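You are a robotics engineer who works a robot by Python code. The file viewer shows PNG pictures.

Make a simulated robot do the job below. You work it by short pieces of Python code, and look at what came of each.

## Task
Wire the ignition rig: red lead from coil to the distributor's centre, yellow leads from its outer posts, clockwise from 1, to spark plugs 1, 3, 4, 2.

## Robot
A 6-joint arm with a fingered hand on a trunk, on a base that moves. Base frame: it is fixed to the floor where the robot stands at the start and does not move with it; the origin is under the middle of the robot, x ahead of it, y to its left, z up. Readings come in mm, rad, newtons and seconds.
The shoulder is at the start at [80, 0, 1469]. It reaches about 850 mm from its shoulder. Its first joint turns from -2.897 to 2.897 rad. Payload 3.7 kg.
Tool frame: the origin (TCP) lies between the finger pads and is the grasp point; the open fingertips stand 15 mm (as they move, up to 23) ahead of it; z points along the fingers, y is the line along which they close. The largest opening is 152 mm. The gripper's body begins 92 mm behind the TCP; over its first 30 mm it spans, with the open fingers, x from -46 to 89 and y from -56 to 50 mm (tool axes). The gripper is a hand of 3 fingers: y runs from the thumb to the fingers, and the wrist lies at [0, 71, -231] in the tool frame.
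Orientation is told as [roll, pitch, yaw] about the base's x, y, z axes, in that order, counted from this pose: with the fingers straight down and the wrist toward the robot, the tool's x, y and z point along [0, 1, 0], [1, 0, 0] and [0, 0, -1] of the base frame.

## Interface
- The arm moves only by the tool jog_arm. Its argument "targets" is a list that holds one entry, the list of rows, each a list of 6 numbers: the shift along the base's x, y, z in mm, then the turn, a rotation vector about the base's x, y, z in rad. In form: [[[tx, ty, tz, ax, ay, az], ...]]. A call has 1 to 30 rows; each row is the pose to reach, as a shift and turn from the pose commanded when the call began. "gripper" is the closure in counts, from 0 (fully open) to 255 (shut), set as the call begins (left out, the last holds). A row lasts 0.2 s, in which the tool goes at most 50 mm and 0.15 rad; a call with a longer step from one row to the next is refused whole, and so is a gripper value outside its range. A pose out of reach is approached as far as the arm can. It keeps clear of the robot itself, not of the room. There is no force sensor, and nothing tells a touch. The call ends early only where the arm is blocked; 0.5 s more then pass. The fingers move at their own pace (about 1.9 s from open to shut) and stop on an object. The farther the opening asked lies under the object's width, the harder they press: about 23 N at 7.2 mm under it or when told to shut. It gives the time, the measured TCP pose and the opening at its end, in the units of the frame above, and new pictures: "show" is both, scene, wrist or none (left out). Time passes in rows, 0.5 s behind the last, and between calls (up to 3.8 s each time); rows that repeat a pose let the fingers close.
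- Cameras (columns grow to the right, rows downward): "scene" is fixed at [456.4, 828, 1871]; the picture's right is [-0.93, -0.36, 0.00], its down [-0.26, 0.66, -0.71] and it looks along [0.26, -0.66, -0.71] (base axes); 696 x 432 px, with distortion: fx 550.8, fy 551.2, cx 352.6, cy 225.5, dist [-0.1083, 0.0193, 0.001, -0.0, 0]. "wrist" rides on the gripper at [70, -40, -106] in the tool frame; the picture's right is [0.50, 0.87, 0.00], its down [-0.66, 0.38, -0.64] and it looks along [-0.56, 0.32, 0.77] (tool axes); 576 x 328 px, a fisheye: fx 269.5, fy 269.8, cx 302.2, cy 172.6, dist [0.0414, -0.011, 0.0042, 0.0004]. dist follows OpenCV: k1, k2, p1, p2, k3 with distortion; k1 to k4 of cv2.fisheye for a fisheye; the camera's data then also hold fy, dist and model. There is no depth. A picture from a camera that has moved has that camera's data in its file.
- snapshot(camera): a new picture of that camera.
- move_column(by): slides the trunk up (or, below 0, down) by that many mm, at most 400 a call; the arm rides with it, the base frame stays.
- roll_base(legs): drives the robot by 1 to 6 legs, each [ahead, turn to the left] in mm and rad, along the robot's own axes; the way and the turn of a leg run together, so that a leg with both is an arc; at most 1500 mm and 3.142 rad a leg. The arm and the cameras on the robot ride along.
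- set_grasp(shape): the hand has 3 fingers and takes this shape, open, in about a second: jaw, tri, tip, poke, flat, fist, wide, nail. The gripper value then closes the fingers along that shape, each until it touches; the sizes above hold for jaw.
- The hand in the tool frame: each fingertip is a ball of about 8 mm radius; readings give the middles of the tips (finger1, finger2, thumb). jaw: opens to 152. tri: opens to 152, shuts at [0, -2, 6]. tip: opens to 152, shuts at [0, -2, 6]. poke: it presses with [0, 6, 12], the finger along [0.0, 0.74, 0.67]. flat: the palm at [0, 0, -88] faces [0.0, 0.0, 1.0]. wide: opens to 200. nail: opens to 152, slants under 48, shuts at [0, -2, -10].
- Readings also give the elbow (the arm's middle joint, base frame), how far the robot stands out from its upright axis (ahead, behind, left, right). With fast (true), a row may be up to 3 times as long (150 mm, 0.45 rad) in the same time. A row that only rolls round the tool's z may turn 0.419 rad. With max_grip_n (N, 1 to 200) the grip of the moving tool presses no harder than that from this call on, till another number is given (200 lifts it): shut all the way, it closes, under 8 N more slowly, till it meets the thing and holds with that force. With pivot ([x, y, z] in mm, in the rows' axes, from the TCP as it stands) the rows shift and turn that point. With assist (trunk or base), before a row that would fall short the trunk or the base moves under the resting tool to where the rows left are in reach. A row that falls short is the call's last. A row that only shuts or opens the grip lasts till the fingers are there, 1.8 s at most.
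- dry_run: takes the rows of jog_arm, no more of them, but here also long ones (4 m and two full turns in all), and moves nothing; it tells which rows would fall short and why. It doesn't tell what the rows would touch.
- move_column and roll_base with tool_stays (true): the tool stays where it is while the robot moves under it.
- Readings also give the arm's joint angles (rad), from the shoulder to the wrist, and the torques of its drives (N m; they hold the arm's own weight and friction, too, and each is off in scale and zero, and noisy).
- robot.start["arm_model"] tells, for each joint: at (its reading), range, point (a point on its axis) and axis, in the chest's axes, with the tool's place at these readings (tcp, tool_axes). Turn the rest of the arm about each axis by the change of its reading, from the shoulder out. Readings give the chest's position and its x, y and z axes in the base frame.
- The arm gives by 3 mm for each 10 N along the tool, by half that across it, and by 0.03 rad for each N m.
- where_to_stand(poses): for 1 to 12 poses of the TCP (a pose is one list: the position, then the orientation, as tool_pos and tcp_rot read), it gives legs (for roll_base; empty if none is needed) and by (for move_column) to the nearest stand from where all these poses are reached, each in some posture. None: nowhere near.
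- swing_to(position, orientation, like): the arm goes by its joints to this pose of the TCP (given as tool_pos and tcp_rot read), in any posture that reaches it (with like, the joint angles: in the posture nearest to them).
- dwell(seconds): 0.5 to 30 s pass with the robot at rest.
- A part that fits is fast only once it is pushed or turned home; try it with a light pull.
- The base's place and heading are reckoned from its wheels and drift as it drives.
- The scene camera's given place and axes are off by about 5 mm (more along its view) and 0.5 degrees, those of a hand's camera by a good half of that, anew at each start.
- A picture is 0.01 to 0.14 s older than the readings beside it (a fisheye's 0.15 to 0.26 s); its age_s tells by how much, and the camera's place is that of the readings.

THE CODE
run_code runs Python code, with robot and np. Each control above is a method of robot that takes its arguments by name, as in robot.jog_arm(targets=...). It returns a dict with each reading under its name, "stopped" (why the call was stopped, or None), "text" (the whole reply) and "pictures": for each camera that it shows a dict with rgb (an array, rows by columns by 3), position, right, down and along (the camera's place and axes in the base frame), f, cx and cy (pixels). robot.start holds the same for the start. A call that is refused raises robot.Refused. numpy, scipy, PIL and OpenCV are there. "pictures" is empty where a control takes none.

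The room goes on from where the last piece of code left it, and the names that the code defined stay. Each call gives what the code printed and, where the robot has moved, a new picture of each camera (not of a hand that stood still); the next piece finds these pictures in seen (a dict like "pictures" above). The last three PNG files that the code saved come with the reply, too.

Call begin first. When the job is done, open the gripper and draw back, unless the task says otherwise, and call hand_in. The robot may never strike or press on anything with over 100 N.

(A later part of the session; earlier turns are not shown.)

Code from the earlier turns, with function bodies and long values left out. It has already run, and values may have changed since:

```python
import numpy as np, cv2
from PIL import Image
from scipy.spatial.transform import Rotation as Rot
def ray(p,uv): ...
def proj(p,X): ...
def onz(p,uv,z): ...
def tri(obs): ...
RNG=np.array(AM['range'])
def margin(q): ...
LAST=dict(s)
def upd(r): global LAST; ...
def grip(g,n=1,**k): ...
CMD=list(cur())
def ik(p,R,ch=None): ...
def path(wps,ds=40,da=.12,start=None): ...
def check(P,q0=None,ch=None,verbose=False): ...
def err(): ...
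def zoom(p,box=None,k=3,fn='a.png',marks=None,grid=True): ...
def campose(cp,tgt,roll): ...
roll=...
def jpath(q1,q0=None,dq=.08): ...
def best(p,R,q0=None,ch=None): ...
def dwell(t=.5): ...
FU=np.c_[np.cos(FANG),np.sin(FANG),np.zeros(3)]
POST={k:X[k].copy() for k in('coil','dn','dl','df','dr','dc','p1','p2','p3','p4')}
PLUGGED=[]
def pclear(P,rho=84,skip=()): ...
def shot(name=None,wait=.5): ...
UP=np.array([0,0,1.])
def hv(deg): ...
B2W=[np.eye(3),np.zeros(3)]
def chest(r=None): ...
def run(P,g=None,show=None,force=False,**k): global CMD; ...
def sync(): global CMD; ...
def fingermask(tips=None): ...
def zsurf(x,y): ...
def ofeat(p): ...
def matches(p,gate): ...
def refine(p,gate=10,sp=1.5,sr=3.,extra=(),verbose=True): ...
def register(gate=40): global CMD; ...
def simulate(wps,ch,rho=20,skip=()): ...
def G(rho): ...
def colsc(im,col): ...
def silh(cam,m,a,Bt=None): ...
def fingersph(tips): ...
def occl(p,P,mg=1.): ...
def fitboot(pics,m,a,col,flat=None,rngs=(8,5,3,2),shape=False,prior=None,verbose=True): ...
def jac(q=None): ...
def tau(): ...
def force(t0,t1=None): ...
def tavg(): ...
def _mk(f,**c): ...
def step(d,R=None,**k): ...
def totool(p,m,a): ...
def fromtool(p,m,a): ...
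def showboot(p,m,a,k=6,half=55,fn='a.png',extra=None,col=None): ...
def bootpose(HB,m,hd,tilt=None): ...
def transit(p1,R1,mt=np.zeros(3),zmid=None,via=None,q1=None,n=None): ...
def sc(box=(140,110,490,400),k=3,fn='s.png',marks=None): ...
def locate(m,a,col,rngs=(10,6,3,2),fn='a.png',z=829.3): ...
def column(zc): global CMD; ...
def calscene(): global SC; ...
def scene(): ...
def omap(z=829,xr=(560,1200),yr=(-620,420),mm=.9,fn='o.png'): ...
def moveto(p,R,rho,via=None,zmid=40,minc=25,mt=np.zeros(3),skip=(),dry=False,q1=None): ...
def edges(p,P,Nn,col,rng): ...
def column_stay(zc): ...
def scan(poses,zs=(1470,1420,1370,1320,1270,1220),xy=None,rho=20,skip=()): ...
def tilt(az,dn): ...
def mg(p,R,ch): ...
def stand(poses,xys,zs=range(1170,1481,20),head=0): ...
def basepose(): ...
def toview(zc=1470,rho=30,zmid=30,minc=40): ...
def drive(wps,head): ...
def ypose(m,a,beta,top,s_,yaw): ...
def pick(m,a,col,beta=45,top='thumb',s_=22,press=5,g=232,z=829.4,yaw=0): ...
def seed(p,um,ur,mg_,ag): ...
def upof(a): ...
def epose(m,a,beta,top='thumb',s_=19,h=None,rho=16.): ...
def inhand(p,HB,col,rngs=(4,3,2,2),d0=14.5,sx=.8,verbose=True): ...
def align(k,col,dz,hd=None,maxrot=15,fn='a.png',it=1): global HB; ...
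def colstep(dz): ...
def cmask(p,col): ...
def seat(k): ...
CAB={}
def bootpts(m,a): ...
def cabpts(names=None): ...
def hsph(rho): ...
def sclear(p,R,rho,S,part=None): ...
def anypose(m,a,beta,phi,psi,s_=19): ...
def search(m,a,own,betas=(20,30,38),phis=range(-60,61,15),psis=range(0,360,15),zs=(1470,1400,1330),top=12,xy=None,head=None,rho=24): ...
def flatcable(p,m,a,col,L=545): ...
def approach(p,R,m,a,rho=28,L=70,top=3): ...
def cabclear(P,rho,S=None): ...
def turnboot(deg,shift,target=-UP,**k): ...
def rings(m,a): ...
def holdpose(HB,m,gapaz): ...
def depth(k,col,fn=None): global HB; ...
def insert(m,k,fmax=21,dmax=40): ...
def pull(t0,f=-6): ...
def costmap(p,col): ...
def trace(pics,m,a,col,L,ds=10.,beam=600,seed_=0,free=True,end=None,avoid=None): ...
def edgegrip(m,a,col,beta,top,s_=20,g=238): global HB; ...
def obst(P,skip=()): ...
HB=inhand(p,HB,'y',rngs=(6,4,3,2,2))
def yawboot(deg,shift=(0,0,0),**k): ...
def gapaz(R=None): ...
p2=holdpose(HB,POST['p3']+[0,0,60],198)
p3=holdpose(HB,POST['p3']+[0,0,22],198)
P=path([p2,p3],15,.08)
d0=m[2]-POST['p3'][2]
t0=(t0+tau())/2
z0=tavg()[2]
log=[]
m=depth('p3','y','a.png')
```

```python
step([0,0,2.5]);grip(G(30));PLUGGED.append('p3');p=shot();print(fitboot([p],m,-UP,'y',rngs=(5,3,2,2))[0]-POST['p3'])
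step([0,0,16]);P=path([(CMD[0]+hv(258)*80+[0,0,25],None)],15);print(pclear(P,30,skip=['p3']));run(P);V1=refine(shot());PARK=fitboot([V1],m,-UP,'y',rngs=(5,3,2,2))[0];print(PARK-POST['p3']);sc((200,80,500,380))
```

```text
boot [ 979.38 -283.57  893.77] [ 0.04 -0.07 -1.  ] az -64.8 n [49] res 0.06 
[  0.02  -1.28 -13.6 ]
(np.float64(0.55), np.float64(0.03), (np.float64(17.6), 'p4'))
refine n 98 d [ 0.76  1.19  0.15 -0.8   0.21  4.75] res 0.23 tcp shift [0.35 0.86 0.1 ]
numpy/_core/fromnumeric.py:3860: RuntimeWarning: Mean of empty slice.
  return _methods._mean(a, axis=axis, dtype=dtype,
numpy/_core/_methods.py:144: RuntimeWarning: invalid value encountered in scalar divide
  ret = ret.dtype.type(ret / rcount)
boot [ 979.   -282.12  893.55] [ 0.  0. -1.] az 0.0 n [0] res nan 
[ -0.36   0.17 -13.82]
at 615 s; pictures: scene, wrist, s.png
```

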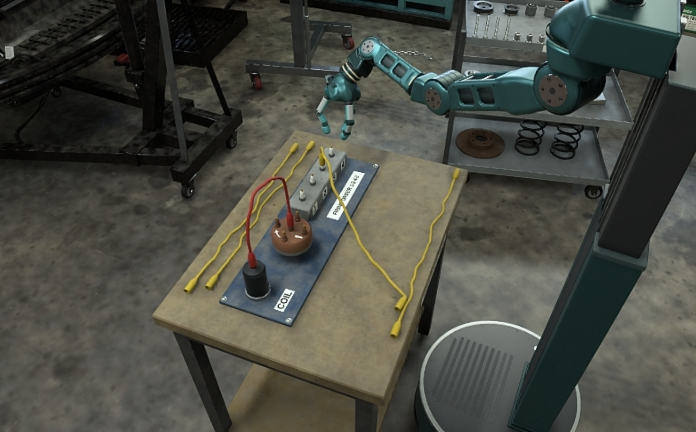

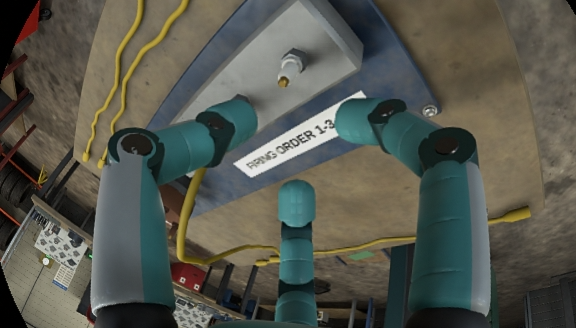

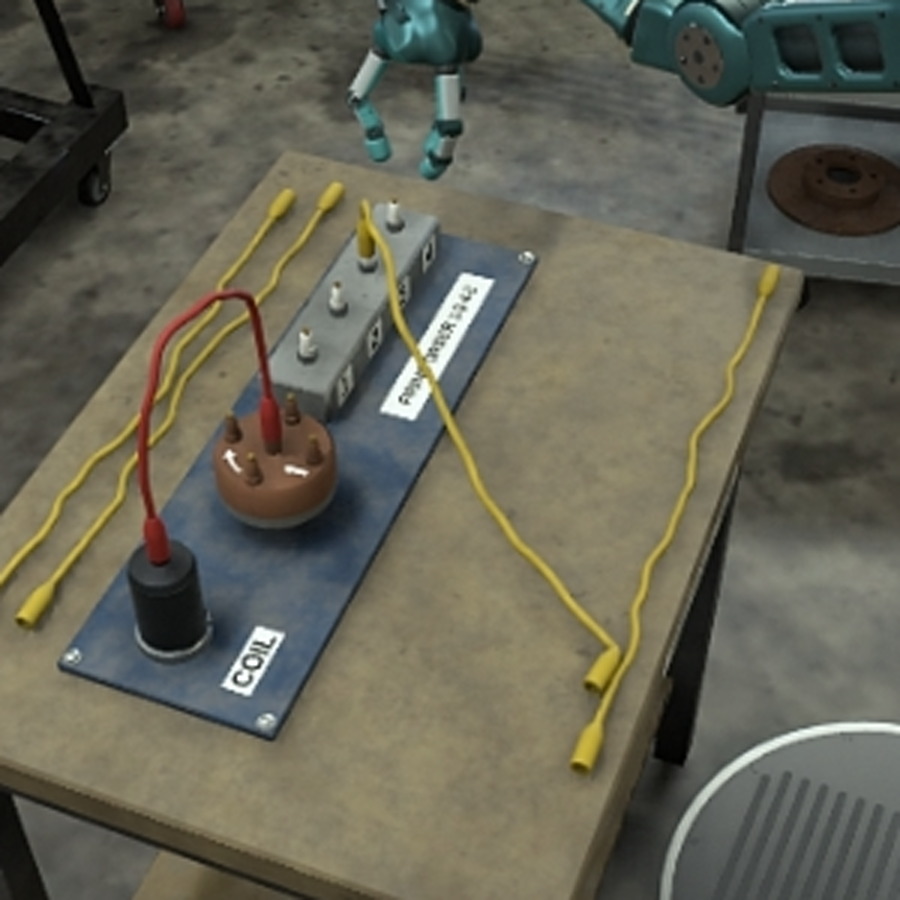

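```python
column(1470)
p,R=campose(np.array([700,-200,1230.]),[790,-60,850],0.55);moveto(p,R,30,via=[[850,-340,1100]],zmid=0);grip(0);V2=refine(shot(wait=1.5));S2=scene()
p,R=campose(np.array([640,-40,1170.]),[720,0,850],0.5);P=moveto(p,R,84,zmid=0,dry=True);run(P);V3=refine(shot())
m,a_=fitboot([V3],[634,73,829.4],hv(85),'y',flat=829.4,rngs=(10,6,4,2,2));YB=(m,a_)
c_,d=trace([V2,V3,S2],PARK,-UP,'y',540,end=m-a_*43);CAB['A']=c_;CAB.pop('y2',None);print(c_[::3].round().tolist())
Image.fromarray(np.hstack([zoom(V3,(130,0,480,300),2,None,marks=proj(V3,c_)),zoom(S2,(280,130,460,330),3,None,marks=proj(S2,c_))])).save('a.png')
```

```text
moveto 28 (np.float64(0.09), np.float64(0.18), (np.float64(162.2), 'p3'))
refine n 184 d [-0.08  1.42 -0.52 -1.37 -0.5   2.38] res 0.22 tcp shift [-0.12  1.32 -0.56]
moveto 81 (np.float64(0.1), np.float64(0.22), (np.float64(148.6), 'table'))
refine n 197 d [ 0.37  0.76 -0.06  0.16  0.28  1.55] res 0.23 tcp shift [ 0.27  0.82 -0.06]
boot [633.86  75.29 829.4 ] [ 0.04  1.   -0.  ] az 87.9 n [19] res 0.12 
trace cost/pt/view 1.62 end [634.38  30.19 823.4 ] [-0.82  0.51 -0.26] top 985.0
[[979.0, -282.0, 937.0], [966.0, -255.0, 940.0], [955.0, -234.0, 955.0], [949.0, -217.0, 979.0], [934.0, -195.0, 981.0], [912.0, -175.0, 975.0], [894.0, -152.0, 975.0], [879.0, -128.0, 964.0], [858.0, -115.0, 947.0], [837.0, -103.0, 929.0], [818.0, -86.0, 914.0], [800.0, -70.0, 896.0], [781.0, -51.0, 884.0], [760.0, -36.0, 870.0], [736.0, -22.0, 857.0], [710.0, -13.0, 846.0], [685.0, 2.0, 837.0], [660.0, 16.0, 830.0], [634.0, 30.0, 823.0]]
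at 627 s; pictures: scene, wrist, a.png
```

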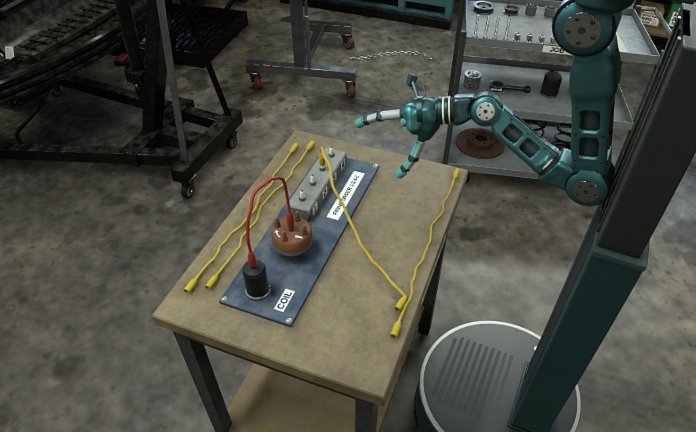

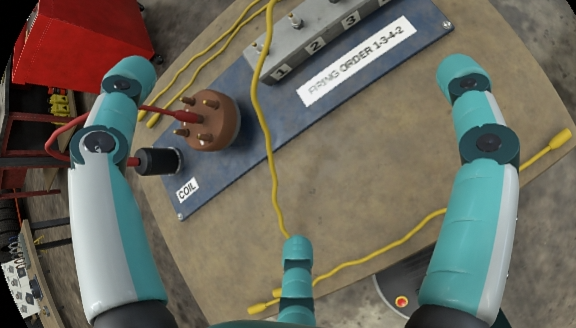

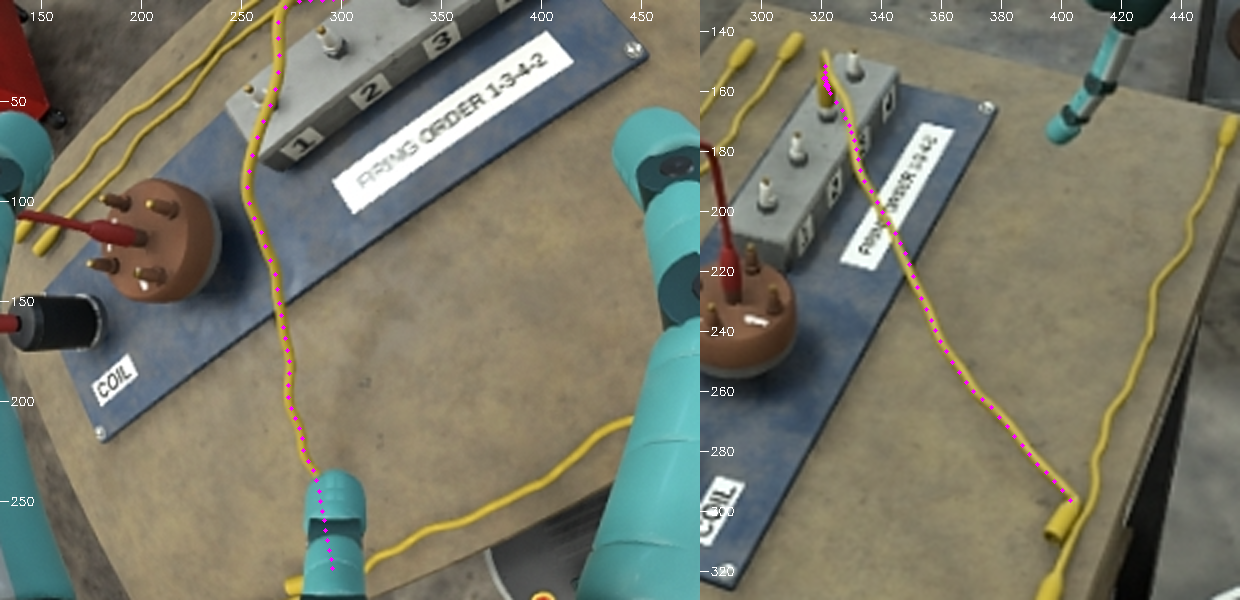

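```python
def downR(gz):
    y=hv(gz);z=-UP;return np.array([np.cross(y,z),y,z]).T
CAB['y1']=np.array([[624,100-10*i,824.] for i in range(54)])
cp_=np.array([723,-17.5,851.]);gR=downR(185);u=gR@FU[0];gp=np.r_[cp_[:2]-5*u[:2],839.]
print(LAST['joint angles'],ik(gp,gR));scan([(gp,gR),(gp+[0,0,120],gR),(np.array([655,-165,950.]),downR(205)),(np.array([655,-165,850.]),downR(205))],(1470,1420),rho=28)
grip(G(30));P=moveto(gp+[0,0,60],gR,30,zmid=20,dry=True);print(cabclear(P,30))
```

```text
[0.052, -0.393, 0.0, 2.463, 0.449, -0.745, 2.419] [array([-0.62,  0.01,  0.  ,  1.47,  2.75,  0.87,  0.63]), array([-0.62,  0.01,  0.  ,  1.47, -0.39, -0.87, -2.51])]
1470 ['0.49/1.5/4', '0.31/1.9/124', '0.37/2.2/115', '0.56/1.8/15']
1420 ['0.40/1.7/4', '0.26/2.1/124', '0.21/2.4/115', '0.47/2.0/15']
moveto 16 (np.float64(-0.25), np.float64(1.83), (np.float64(64.0), 'table'))
[161. 156. 151. 145. 138. 132. 124. 116. 106.  95.  83.  72.  60.  48.  36.  24.]
at 630 s; pictures: scene, wrist
```

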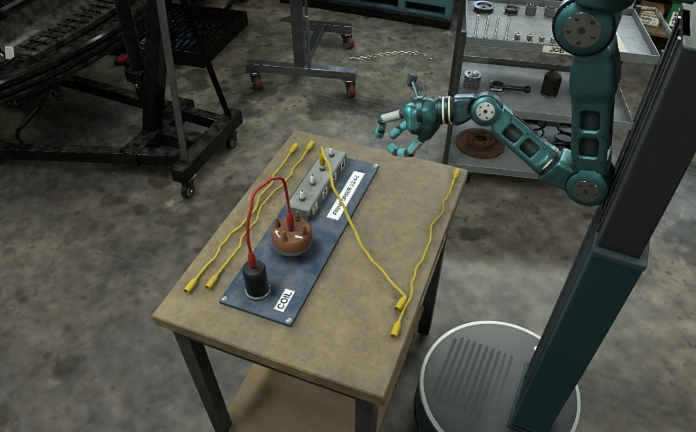

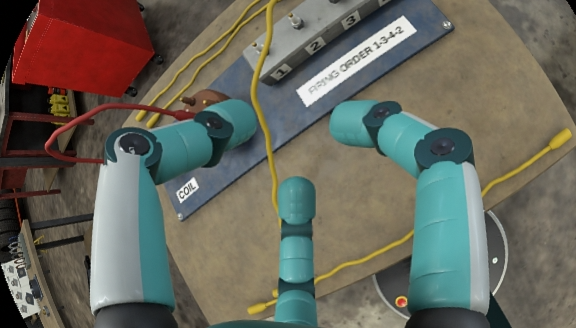

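```python
def best(p,R,q0=None,ch=None):
    q0=np.array(LAST['joint angles'] if q0 is None else q0)
    so=[q for q in ik(p,R,ch) if margin(q)>0.02]
    return min(so,key=lambda x:np.abs(x-q0).sum()+20*(x[5]>0)) if so else None
gR=downR(245);u=gR@FU[2];gp=np.r_[cp_[:2]-5*u[:2],839.]
for p_,R_ in [(gp,gR),(gp+[0,0,120],gR),(np.array([655,-165,950.]),downR(260)),(np.array([655,-165,850.]),downR(260))]: print(best(p_,R_))
P=moveto(gp+[0,0,60],gR,30,zmid=20,dry=True);print(cabclear(P,30))
if pclear(P,30)[0]>0.03:
    run(P);Pa=refine(shot());S_=scene();c_,_=trace([Pa,V3,S_],*YB,'y',200);print(c_[6:14])
    zoom(Pa,(180,40,420,260),3,'a.png',marks=proj(Pa,c_))
```

```text
[-0.37  0.02  0.    1.45  0.58 -1.04  2.12]
[-0.37  0.02  0.    1.91  0.5  -1.44  2.37]
[ 0.18 -0.14  0.    2.05  0.74 -1.87  1.74]
[ 0.18 -0.14  0.    1.67  0.7  -1.58  1.49]
moveto 77 (np.float64(-0.3), np.float64(6.26), (np.float64(64.0), 'table'))
[165. 166. 167. 167. 168. 167. 165. 163. 161. 159. 158. 156. 154. 153. 151. 150. 149. 148. 145. 142. 140. 137. 134. 131. 129. 126. 123. 121. 118. 116. 113.
 111. 109. 106. 104. 102. 100.  98.  97.  95.  93.  91.  89.  87.  85.  84.  82.  80.  79.  78.  76.  75.  73.  72.  71.  69.  68.  67.  66.  64.  63.  62.
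  61.  59.  58.  56.  55.  53.  49.  45.  42.  38.  35.  32.  29.  26.  23.]
at 630 s; pictures: none, as the robot has not moved
```

```python
print(err(),LAST['joint angles'],ik(*CMD),best(*CMD),ik(gp+[0,0,60],gR),best(gp+[0,0,60],gR))
P=transit(gp+[0,0,60],gR,zmid=20);print(np.array(check(P)[2])[::6])
```

```text
(array([  73.79, -157.7 ,   60.67]), array([218.52,  98.69, -33.44])) [0.052, -0.393, 0.0, 2.463, 0.449, -0.745, 2.419] [array([-1.27, -0.37,  0.  ,  2.13,  1.82,  1.07,  0.72]), array([-1.27, -0.37,  0.  ,  2.13, -1.32, -1.07, -2.42])] [-1.27 -0.37  0.    2.13 -1.32 -1.07 -2.42] [array([-0.37,  0.  ,  0.  ,  1.7 , -2.61,  1.24, -0.89]), array([-0.37,  0.  ,  0.  ,  1.7 ,  0.53, -1.24,  2.26])] [-0.37  0.    0.    1.7   0.53 -1.24  2.26]
[[-1.25 -0.38  0.    2.16  1.86  1.06  0.75]
 [-1.06 -0.4   0.    2.27  2.07  1.03  0.98]
 [-0.86 -0.42  0.    2.31  2.27  1.    1.26]
 [-0.7  -0.45  0.    2.29  2.44  0.98  1.57]
 [-0.59 -0.48  0.    2.24  2.57  0.96  1.94]
 [-0.56 -0.5   0.    2.17  2.67  0.95  2.37]
 [-0.61 -0.5   0.    2.09  2.76  0.96  2.84]
 [-0.7  -0.48  0.    2.04  2.85  1.   -2.96]
 [-0.79 -0.43  0.    2.01  2.96  1.07 -2.48]
 [-0.81 -0.34  0.    2.    3.07  1.15 -2.04]
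 [-0.76 -0.25  0.    1.98 -3.08  1.21 -1.66]
 [-0.64 -0.15  0.    1.92 -2.92  1.25 -1.33]
 [-0.48 -0.05  0.    1.82 -2.74  1.26 -1.05]]
at 630 s; pictures: none, as the robot has not moved
```

```python
def run(P,g=None,show=None,force=False,**k):
    global CMD
    e=err()
    if np.linalg.norm(e[0])>22 or np.linalg.norm(e[1])>90: raise Exception(f'not at CMD {e}')
    mm,jump,Q=check(P)
    if (mm<0.0 or jump>0.5) and not force: raise Exception(f'path bad margin {mm} jump {jump}')
    Bt=B2W[0].T
    for i in range(0,len(P),30):
        ch=P[i:i+30];rows=[[*(Bt@(p-CMD[0])),*(Bt@Rot.from_matrix(R@CMD[1].T).as_rotvec())] for p,R in ch]
        kw=dict(k)
        if g is not None and i==0: kw['gripper']=int(g)
        r=upd(robot.jog_arm(targets=[[[float(x) for x in row] for row in rows]],**kw))
        CMD=[ch[-1][0].copy(),ch[-1][1].copy()];e=err()
        if r['stopped'] or np.linalg.norm(e[0])>22 or np.linalg.norm(e[1])>90 or 'short' in r['text']:
            print(r['text'],e);sync();raise Exception('move not completed')
    return r
sync();print(err())
P=moveto(gp+[0,0,60],gR,30,zmid=20,dry=True);print(cabclear(P,30))
if pclear(P,30)[0]>0.03:
    run(P);Pa=refine(shot());S_=scene();c_,_=trace([Pa,V3,S_],*YB,'y',200);print(c_[6:14])
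    zoom(Pa,(180,40,420,260),3,'a.png',marks=proj(Pa,c_))
```

```text
(array([-0.1 ,  0.08, -0.66]), array([-0.74,  0.25, -0.11]))
moveto 13 (np.float64(0.11), np.float64(0.13), (np.float64(64.0), 'table'))
[166. 157. 148. 138. 129. 119. 107.  97.  86.  74.  59.  42.  23.]
refine n 24 d [-0.55  1.06 -0.25 -0.6   0.87  1.64] res 0.3 tcp shift [-0.64  0.86 -0.18]
trace cost/pt/view 1.2 end [790.8  -62.07 889.79] [ 0.62 -0.69  0.38] top 890.0
[[682.87   0.66 834.38]
 [690.61  -5.66 834.79]
 [698.62 -11.19 837.06]
 [706.78 -14.69 841.66]
 [715.26 -16.22 846.74]
 [723.53 -17.77 852.14]
 [731.93 -20.48 856.85]
 [739.91 -25.   860.83]]
at 634 s; pictures: scene, wrist, a.png
```

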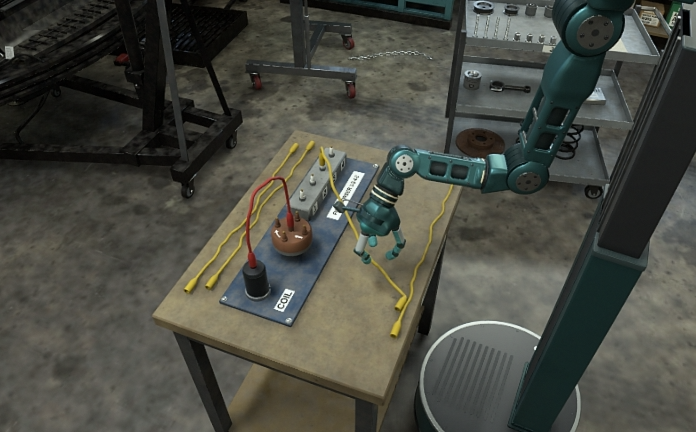

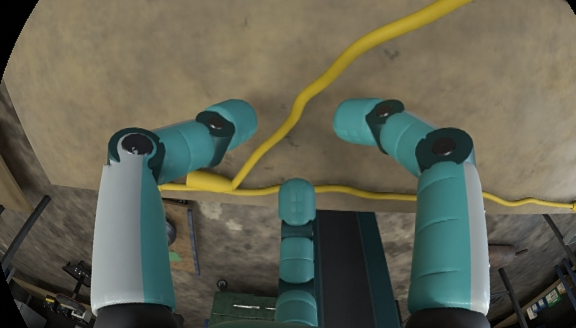

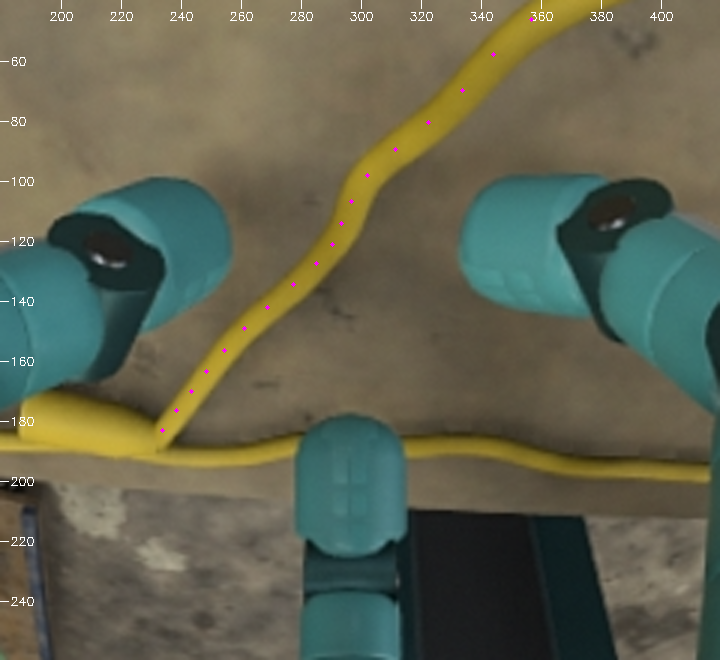

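```python
t0=tau();step([0,0,-60],ds=15);print(force(t0));grip(247);dwell(.5);print(LAST['fingertips']);p1_=shot(wait=0)
step([12,-8,75],ds=12);Pa=refine(shot());S_=sc((300,180,460,360),5)
```

```text
[ 0.03  0.16 -0.12]
[[8.9, 4.6, 6.2], [-9.2, 5.2, 6.1], [-0.3, -10.3, 5.8]]
refine n 34 d [-0.63  0.83 -0.12 -0.46  0.13  1.44] res 0.21 tcp shift [-0.63  0.67 -0.11]
at 643 s; pictures: scene, wrist, s.png
```

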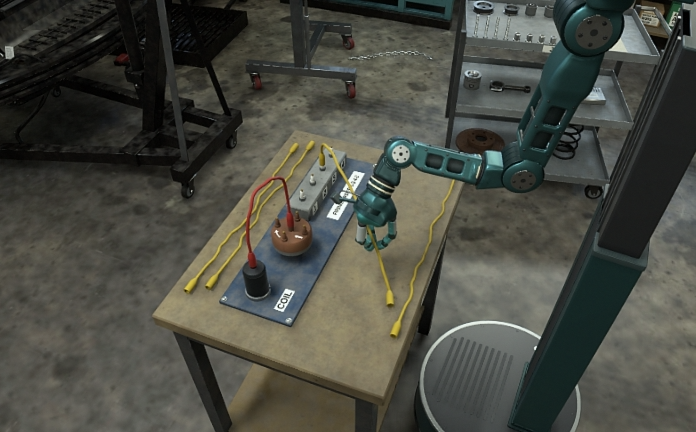

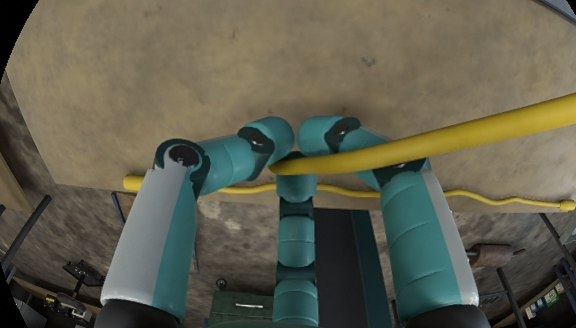

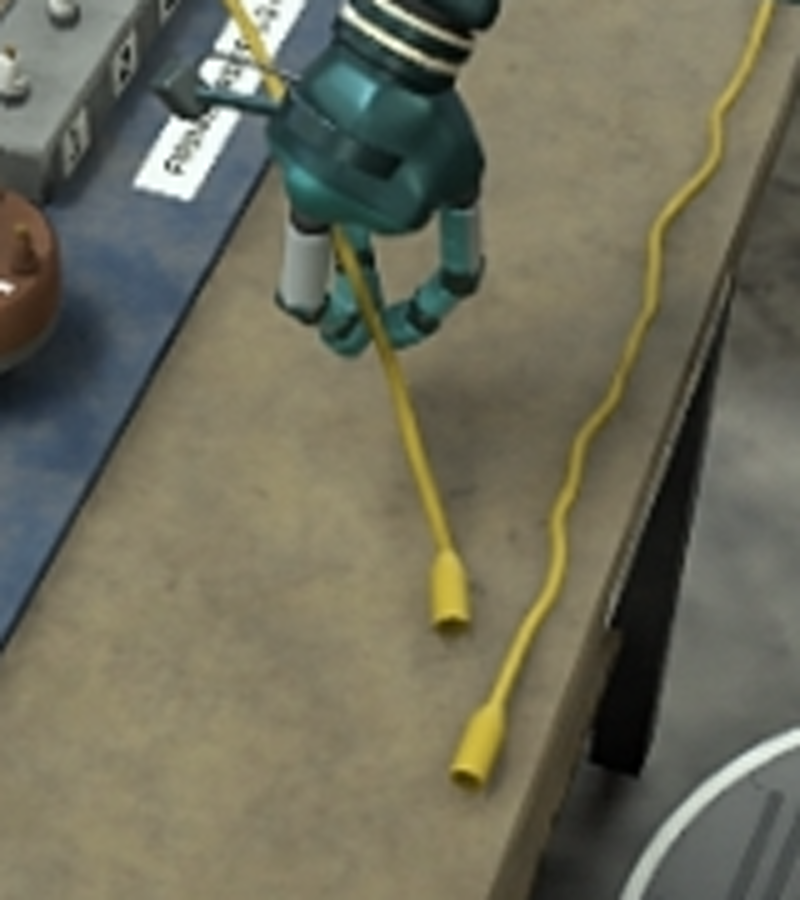

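```python
def raysph(p,uv,c,r):
    d=ray(p,uv);o=p['position'];b=d@(c-o);D=b*b-((c-o)@(c-o)-r*r);return [o+d*(b+s_*np.sqrt(max(D,0))) for s_ in(-1,1)]
S_=scene();cg=CMD[0]+[0,0,12];print(cg,raysph(S_,(389.5,289.7),cg,112),onz(S_,(389.8,303.5),829))
step([-10,-20,25],ds=12);Pa=refine(shot());S_=sc((300,180,460,360),5)
```

```text
[732.89 -30.03 926.  ] [array([664.49,  45.94, 853.51]), array([664.49,  45.94, 853.51])] [655.68  65.9  829.  ]
refine n 29 d [-0.57  0.24  0.16 -1.09  0.3   0.93] res 0.18 tcp shift [-0.6   0.05  0.19]
at 645 s; pictures: scene, wrist, s.png
```

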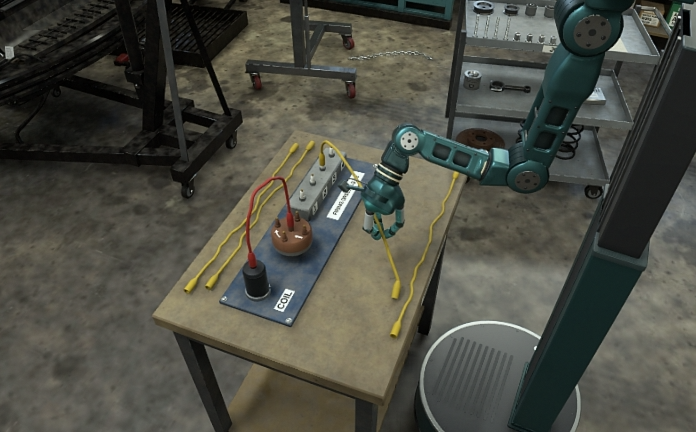

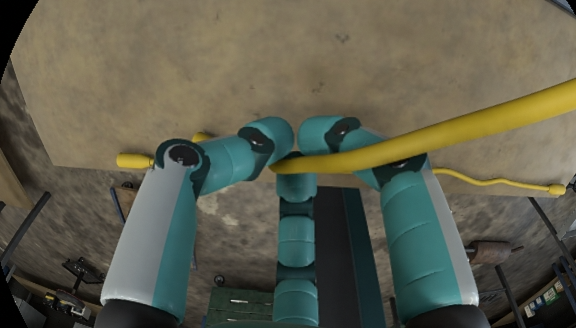

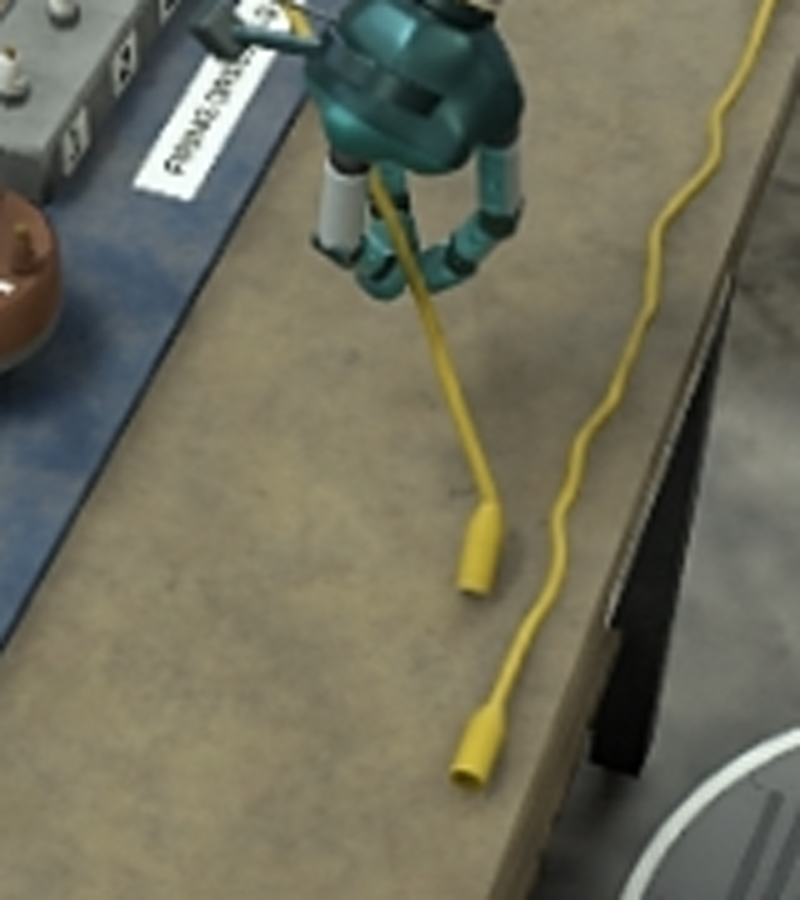

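```python
S_=scene();print(tri([(Pa,np.array([197,137.])),(S_,np.array([394.7,297.3]))]),raysph(S_,(397.7,279.5),tri([(Pa,np.array([197,137.])),(S_,np.array([394.7,297.3]))])[0],43),CMD[0]);zoom(Pa,(160,110,240,170),9,'a.png')
```

```text
(array([652.72,  45.37, 827.77]), [array([1.4, 2.1]), array([-1. ,  0.4])]) [array([655.72,  11.33, 855.7 ]), array([655.72,  11.33, 855.7 ])] [722.89 -50.03 939.  ]
at 645 s; pictures: a.png
```

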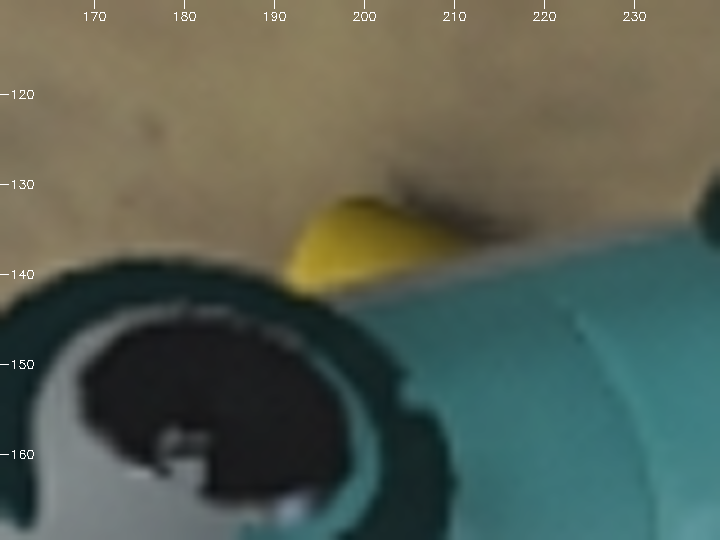

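```python
step([-30,22,30],ds=12);Pa=refine(shot());S_=sc((320,180,460,340),5);print(CMD[0])
```

```text
refine n 24 d [-0.4   0.85 -0.28 -0.56  0.35  1.37] res 0.17 tcp shift [-0.43  0.69 -0.25]
[692.89 -28.03 969.  ]
at 650 s; pictures: scene, wrist, s.png
```

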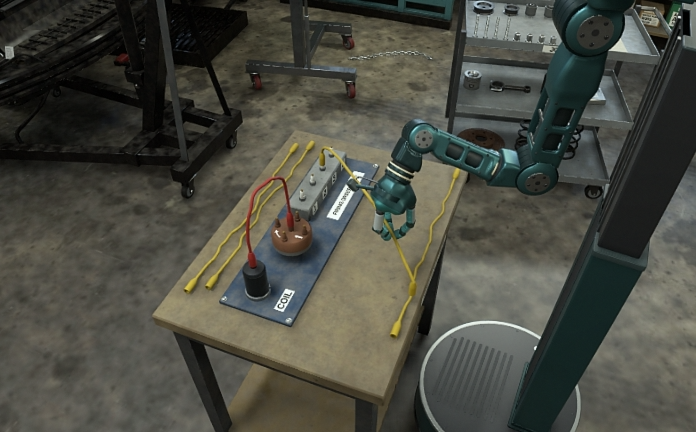

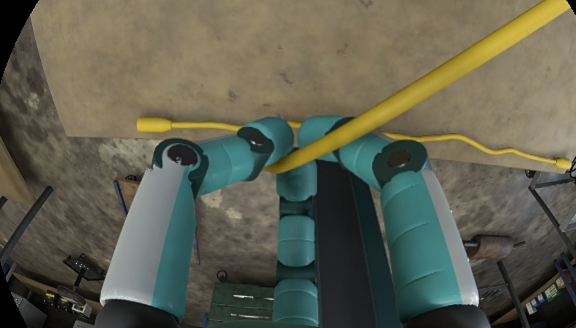

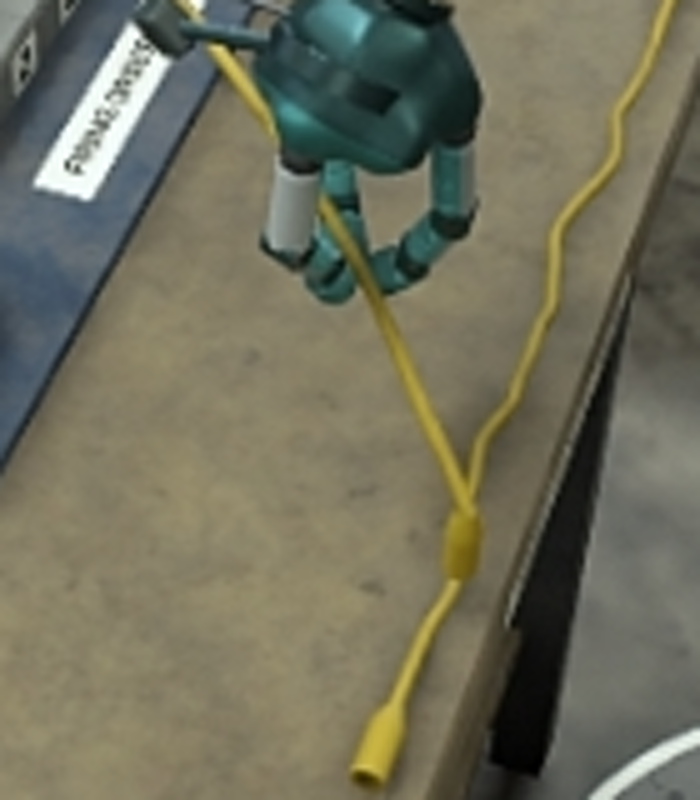

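```python
S_=scene();cg=CMD[0]+[0,0,12];r_=raysph(S_,(413,282),cg,130);print(r_,[raysph(S_,(412.4,293),x,43) for x in r_])
P=path([(np.array([655,-110,969.]),downR(254)),(np.array([635,-175,965.]),downR(262))],15);print(pclear(P,12));run(P);Pa=refine(shot());S_=sc((340,130,520,320),4)
```

```text
[array([611.07,  46.89, 907.  ]), array([611.07,  46.89, 907.  ])] [[array([601.21,  86.9 , 919.3 ]), array([609.79,  44.01, 864.12])], [array([601.21,  86.9 , 919.3 ]), array([609.79,  44.01, 864.12])]]
(np.float64(0.03), np.float64(0.06), (np.float64(130.0), 'table'))
refine n 16 d [-0.47  0.2   0.67 -0.09  1.64  0.92] res 0.23 tcp shift [-0.62  0.12  0.79]
at 659 s; pictures: scene, wrist, s.png
```

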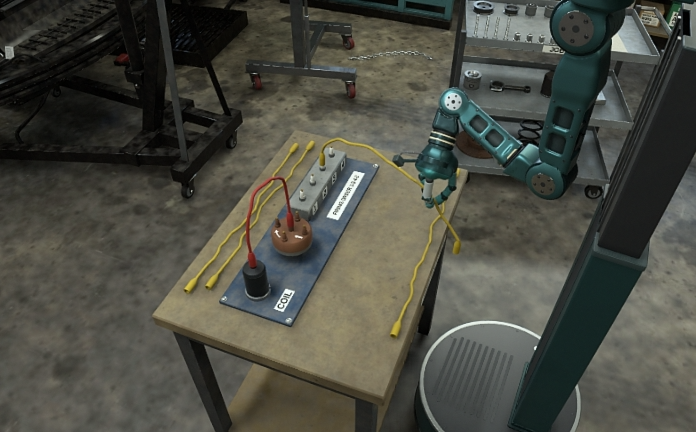

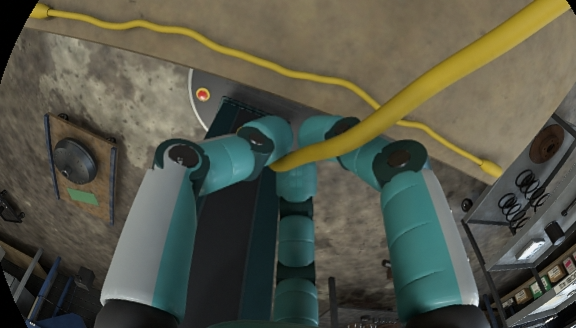

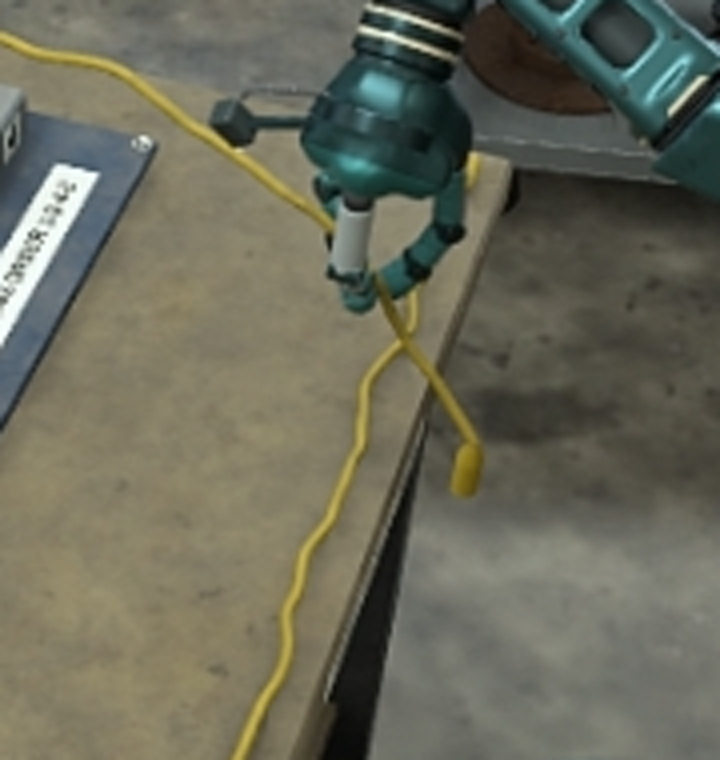

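```python
t0=tau();step([3,0,-112],ds=14);print(force(t0),CMD[0]);S1=sc((360,160,520,330),3,None)
grip(G(32));step([0,0,70],ds=15);Pa=refine(shot());S_=scene();Image.fromarray(np.hstack([S1,zoom(S_,(360,160,520,330),3,None)])).save('s.png')
```

```text
[ 0.33 -0.39 -0.57] [ 638. -175.  853.]
refine n 21 d [-0.03  0.31  0.29 -0.31  0.42  4.15] res 0.21 tcp shift [ 0.04 -0.03  0.33]
at 664 s; pictures: scene, wrist, s.png
```

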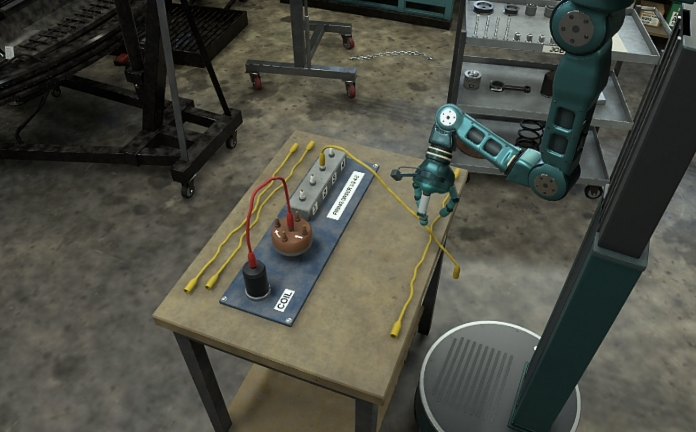

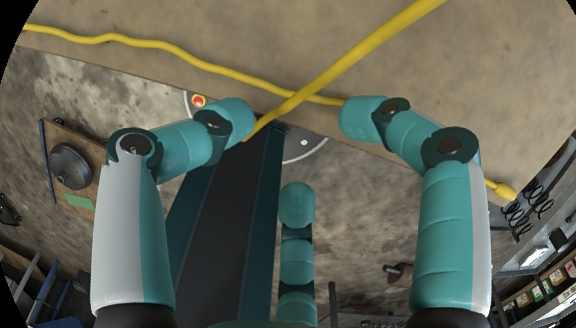

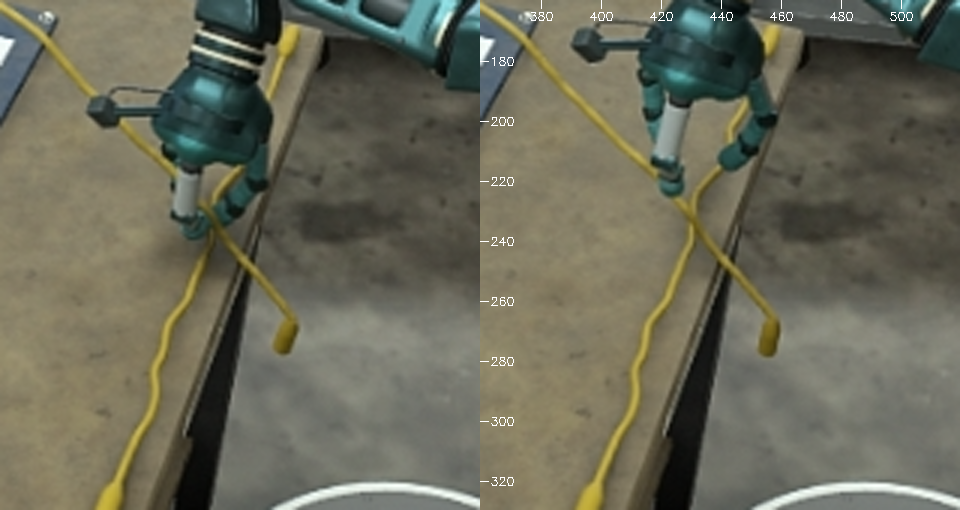

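```python
S_=scene();c_,d=trace([Pa,S_],PARK,-UP,'y',540);print(c_[::4].round().tolist());zoom(S_,(300,130,480,300),4,'a.png',marks=proj(S_,c_))
b0=np.array([530,-125,775.])
for gz in(70,100,130,220,340): print(gz,[(z,(lambda q:None if q is None else (q[[0,1,3,4,5,6]].round(2).tolist(),round(margin(q),2)))(best(b0,downR(gz),None,(np.r_[chest()[0][:2],z],chest()[1])))) for z in(1470,1400)])
for gz in(100,120,140,165): print(gz,stand([(POST['dn']+[0,0,dz+26],downR(gz)) for dz in(25,-36)],[basepose()[:2]],range(1300,1481,20),basepose()[2])[0][::2])
```

```text
trace cost/pt/view 1.38 end [ 792.48  110.74 1246.89] [-0.33  0.71  0.62] top 1247.0
[[979.0, -282.0, 937.0], [961.0, -247.0, 943.0], [947.0, -216.0, 963.0], [934.0, -188.0, 989.0], [921.0, -159.0, 1013.0], [907.0, -130.0, 1037.0], [894.0, -102.0, 1062.0], [880.0, -74.0, 1087.0], [866.0, -45.0, 1111.0], [853.0, -17.0, 1137.0], [839.0, 12.0, 1160.0], [826.0, 39.0, 1186.0], [813.0, 67.0, 1211.0], [799.0, 97.0, 1234.0]]
70 [(1470, ([-0.73, -0.23, 1.44, -0.36, -1.82, -0.54], np.float64(0.19))), (1400, None)]
100 [(1470, ([-0.88, -0.3, 1.49, -0.54, -1.65, -0.85], np.float64(0.36))), (1400, ([-0.88, -0.37, 1.83, -0.57, -1.87, -0.99], np.float64(0.14)))]
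130 [(1470, ([-0.98, -0.38, 1.55, -0.69, -1.4, -1.15], np.float64(0.61))), (1400, ([-0.98, -0.46, 1.89, -0.68, -1.59, -1.31], np.float64(0.42)))]
220 [(1470, ([-0.13, -0.53, 1.62, 0.72, -0.62, 2.01], np.float64(0.62))), (1400, ([-0.13, -0.63, 1.95, 0.55, -0.81, 2.23], np.float64(0.52)))]
340 [(1470, ([-0.2, -0.22, 1.43, 0.32, -1.84, 0.47], np.float64(0.16))), (1400, None)]
100 (0.13, 1400)
120 (0.32, 1420)
140 (0.47, 1420)
165 (0.55, 1460)
at 664 s; pictures: a.png
```

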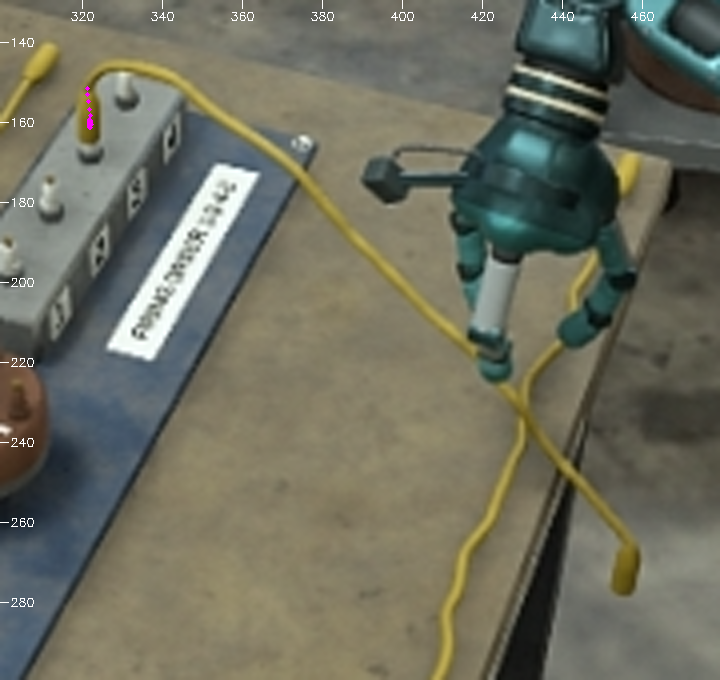

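```python
def onplane(p,uvs,A_,B_):
    A_=np.array(A_,float);n=np.cross(np.array(B_,float)-A_,UP);d=ray(p,uvs);o=p['position'];return o+d*((A_-o)@n/(d@n))[:,None]
def densify(c,ds=10):
    cum=np.r_[0,np.cumsum(np.linalg.norm(np.diff(c,axis=0),axis=1))];t=np.arange(0,cum[-1],ds);return np.c_[[np.interp(t,cum,c[:,k]) for k in range(3)]].T
xe=onz(S_,(441,246),824);print(xe)
c_=onplane(S_,[(321,151),(326,146.5),(342,149),(360,163),(374,172),(390,192),(410,213),(430,232),(441,246),(457,265)],POST['p3'],xe);print(c_.round().tolist());CAB['A']=densify(c_)
P=moveto(np.array([535,-115,880.]),downR(105),32,via=[[590,-120,980]],zmid=0,dry=True);print(cabclear(P,32))
```

```text
[ 591.74 -161.97  824.  ]
[[981.0, -283.0, 938.0], [962.0, -277.0, 962.0], [908.0, -260.0, 981.0], [849.0, -242.0, 964.0], [805.0, -228.0, 957.0], [754.0, -212.0, 917.0], [690.0, -192.0, 881.0], [628.0, -173.0, 852.0], [592.0, -162.0, 824.0], [540.0, -146.0, 788.0]]
moveto 45 (np.float64(0.05), np.float64(0.08), (np.float64(55.7), 'table'))
[ 37.  41.  46.  51.  56.  61.  67.  73.  79.  85.  88.  91.  94.  97. 101. 104. 108. 112. 115. 119. 118. 115. 113. 110. 108. 106. 103. 101.  98.  95.  93.
  90.  88.  85.  83.  80.  78.  75.  73.  71.  68.  66.  63.  61.  59.]
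at 664 s; pictures: none, as the robot has not moved
```

```python
run(P);Pa=shot();S_=scene();zoom(Pa,(200,20,420,220),4,'a.png',marks=proj(Pa,np.array([[540,-146,788],[538,-146,745.]])))
```

```text
t: 666.4
tool_pos: [621.5, -141.9, 956.7]
tcp_rot: [0.195, -0.363, -0.884]
finger_gap: 46.6
shape: jaw
fingertips: [[27.9, 15.5, 6.2], [-28.4, 16.1, 6.2], [0.0, -32.0, 7.8]]
joint angles: [-0.159, -0.384, 0.0, 2.29, 0.398, -1.939, 1.033]
joint torques: [-0.43, 0.06, -0.21, 5.16, 0.25, 0.01, -0.08]
elbow: [320.9, -189.8, 1139.2]
out of reach, approached as far as the arm can: row 13 (row 13: the arm would meet the robot's body; short by 7.0 mm and 0.105 rad)
joints allow a turn about the tool's z of: [0.0, 0.0]
trunk travel left (down, up): [-831.0, 9.0]
robot x, y, heading: [335.5, -171.5, -0.048]
stands out: [337.0, 268.0, 304.0, 304.0]
chest position: [335.4, -175.2, 1469.5]
chest axes: [[0.9988, -0.0492, 0.0002], [0.0492, 0.9988, 0.0], [-0.0002, 0.0, 1.0]] (array([ 42.25, -23.35,  16.41]), array([  346.85,   109.33, -1467.64]))
Traceback (most recent call last):
  File "code114", line 2, in <module>
    run(P);Pa=shot();S_=scene();zoom(Pa,(200,20,420,220),4,'a.png',marks=proj(Pa,np.array([[540,-146,788],[538,-146,745.]])))
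    ~~~^^^
  File "code105", line 16, in run
    print(r['text'],e);sync();raise Exception('move not completed')
                              ^^^^^^^^^^^^^^^^^^^^^^^^^^^^^^^^^^^^^
Exception: move not completed
at 667 s; pictures: scene, wrist
```

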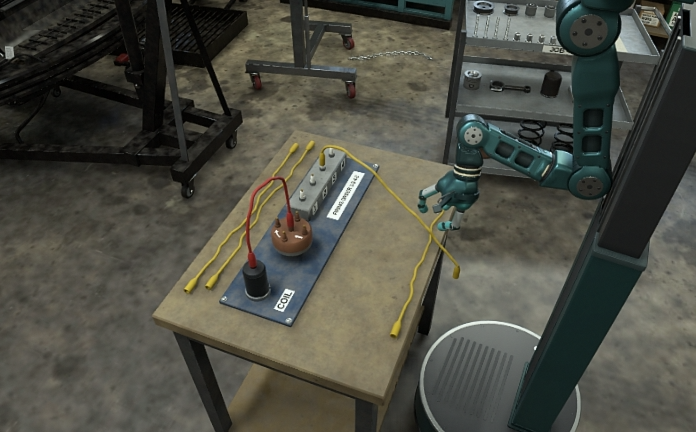

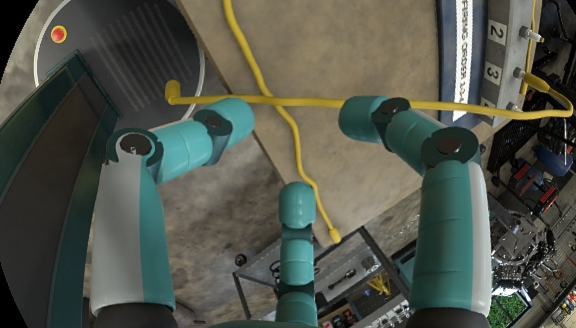

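```python
Pv=shot();print(tri([(Pv,np.array([175,100.])),(S_,np.array([457,265.]))]),tri([(Pv,np.array([172,86.])),(S_,np.array([455,275.5]))]))
step([60,0,25],ds=15);RNG[1,0]=-0.35
def roll(legs,**k):
    r=upd(robot.roll_base(legs=legs,**k));dwell(2);sync();print('base',np.round(basepose(),3))
roll([[-130,0]]);print(CMD[0],LAST['joint angles'])
P=moveto(np.array([535,-135,880.]),downR(105),32,via=[[560,-120,970]],zmid=0,dry=True);print(cabclear(P,32))
```

```text
(array([ 540.64, -149.98,  782.75]), [array([-0.2,  0.4]), array([-0.2,  0. ])]) (array([ 539.33, -146.46,  744.69]), [array([ 0.1, -0.1]), array([ 0., -0.])])
Traceback (most recent call last):
  File "code115", line 3, in <module>
    step([60,0,25],ds=15);RNG[1,0]=-0.35
    ~~~~^^^^^^^^^^^^^^^^^
  File "code26", line 3, in step
    return go(CMD[0]+np.array(d,float),R,**k)
  File "code5", line 43, in go
    def go(p,R=None,ds=40,da=.12,**k): return run(path([(p,R)],ds,da),**k)
                                              ~~~^^^^^^^^^^^^^^^^^^^^^^^^^
  File "code105", line 7, in run
    if (mm<0.0 or jump>0.5) and not force: raise Exception(f'path bad margin {mm} jump {jump}')
                                           ^^^^^^^^^^^^^^^^^^^^^^^^^^^^^^^^^^^^^^^^^^^^^^^^^^^^
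Exception: path bad margin -0.07482891546867165 jump 0.04189476125186653
at 667 s; pictures: scene, wrist
```

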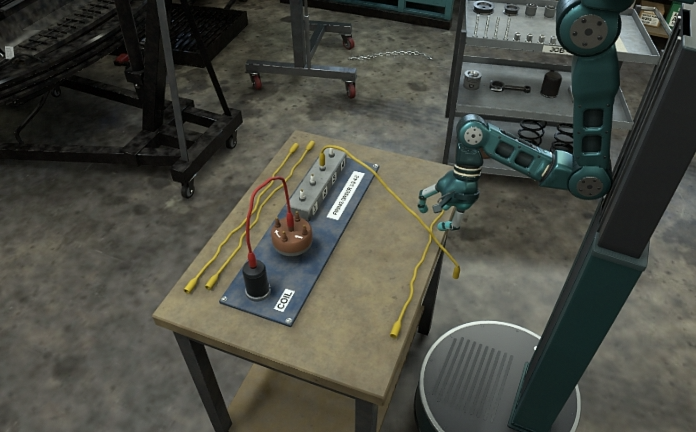

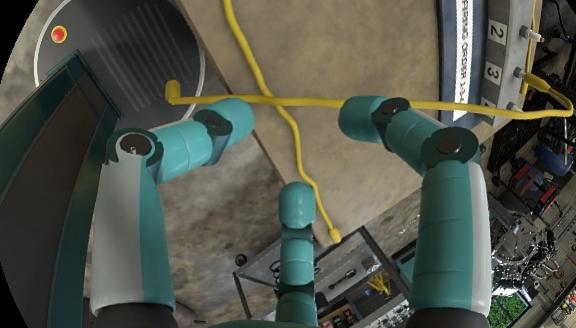

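```python
def roll(legs,**k):
    r=upd(robot.roll_base(legs=legs,**k));dwell(2);sync();print('base',np.round(basepose(),3))
roll([[-130,0]]);print(CMD[0],LAST['joint angles'])
q=np.array(LAST['joint angles']);q[1]=-0.2;q[3]=2.0;q[5]=-1.8;P=jpath(q);print(P[-1][0],cabclear(P,32));run(P);RNG[1,0]=-0.35
P=moveto(np.array([535,-148,860.]),downR(105),32,via=[[530,-130,940]],zmid=0,dry=True);print(cabclear(P,32))
```

```text
base [ 192.6  -159.08   -0.06]
[ 479.79 -131.7   955.6 ] [-0.159, -0.382, 0.0, 2.286, 0.394, -1.943, 1.035]
[ 550.32 -123.76  918.53] [135. 118. 103.  90.]
moveto 44 (np.float64(0.06), np.float64(0.15), (np.float64(40.4), 'table'))
[ 93.  95.  97.  99. 101. 103. 105. 107. 109. 112. 116. 115. 112. 110. 107. 103.  99.  97.  95.  93.  92.  89.  87.  84.  82.  80.  78.  76.  74.  72.  71.
  69.  67.  65.  63.  61.  59.  57.  55.  53.  51.  49.  46.  44.]
at 673 s; pictures: scene, wrist
```

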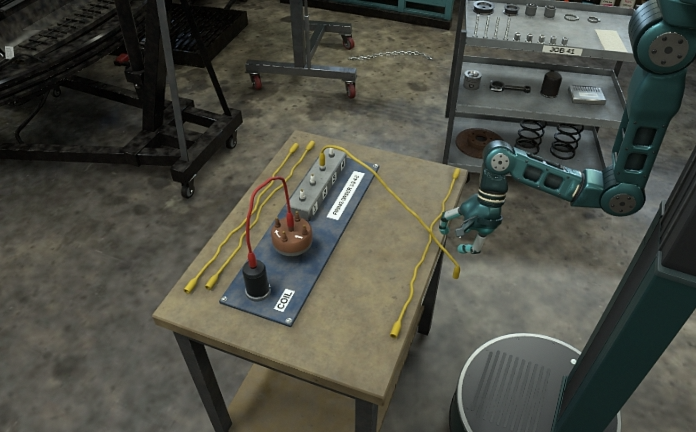

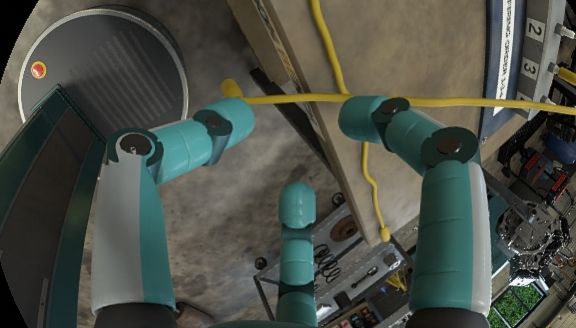

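```python
run(P);step([0,0,-45],ds=15);Pa=shot()
m,a_=np.array([539.3,-146.3,741]),np.array([-.03,.09,-1]);a_/=np.linalg.norm(a_)
zoom(Pa,(200,20,420,220),4,'a.png',marks=proj(Pa,rings(m,a_)))
```

```text
at 684 s; pictures: scene, wrist, a.png
```

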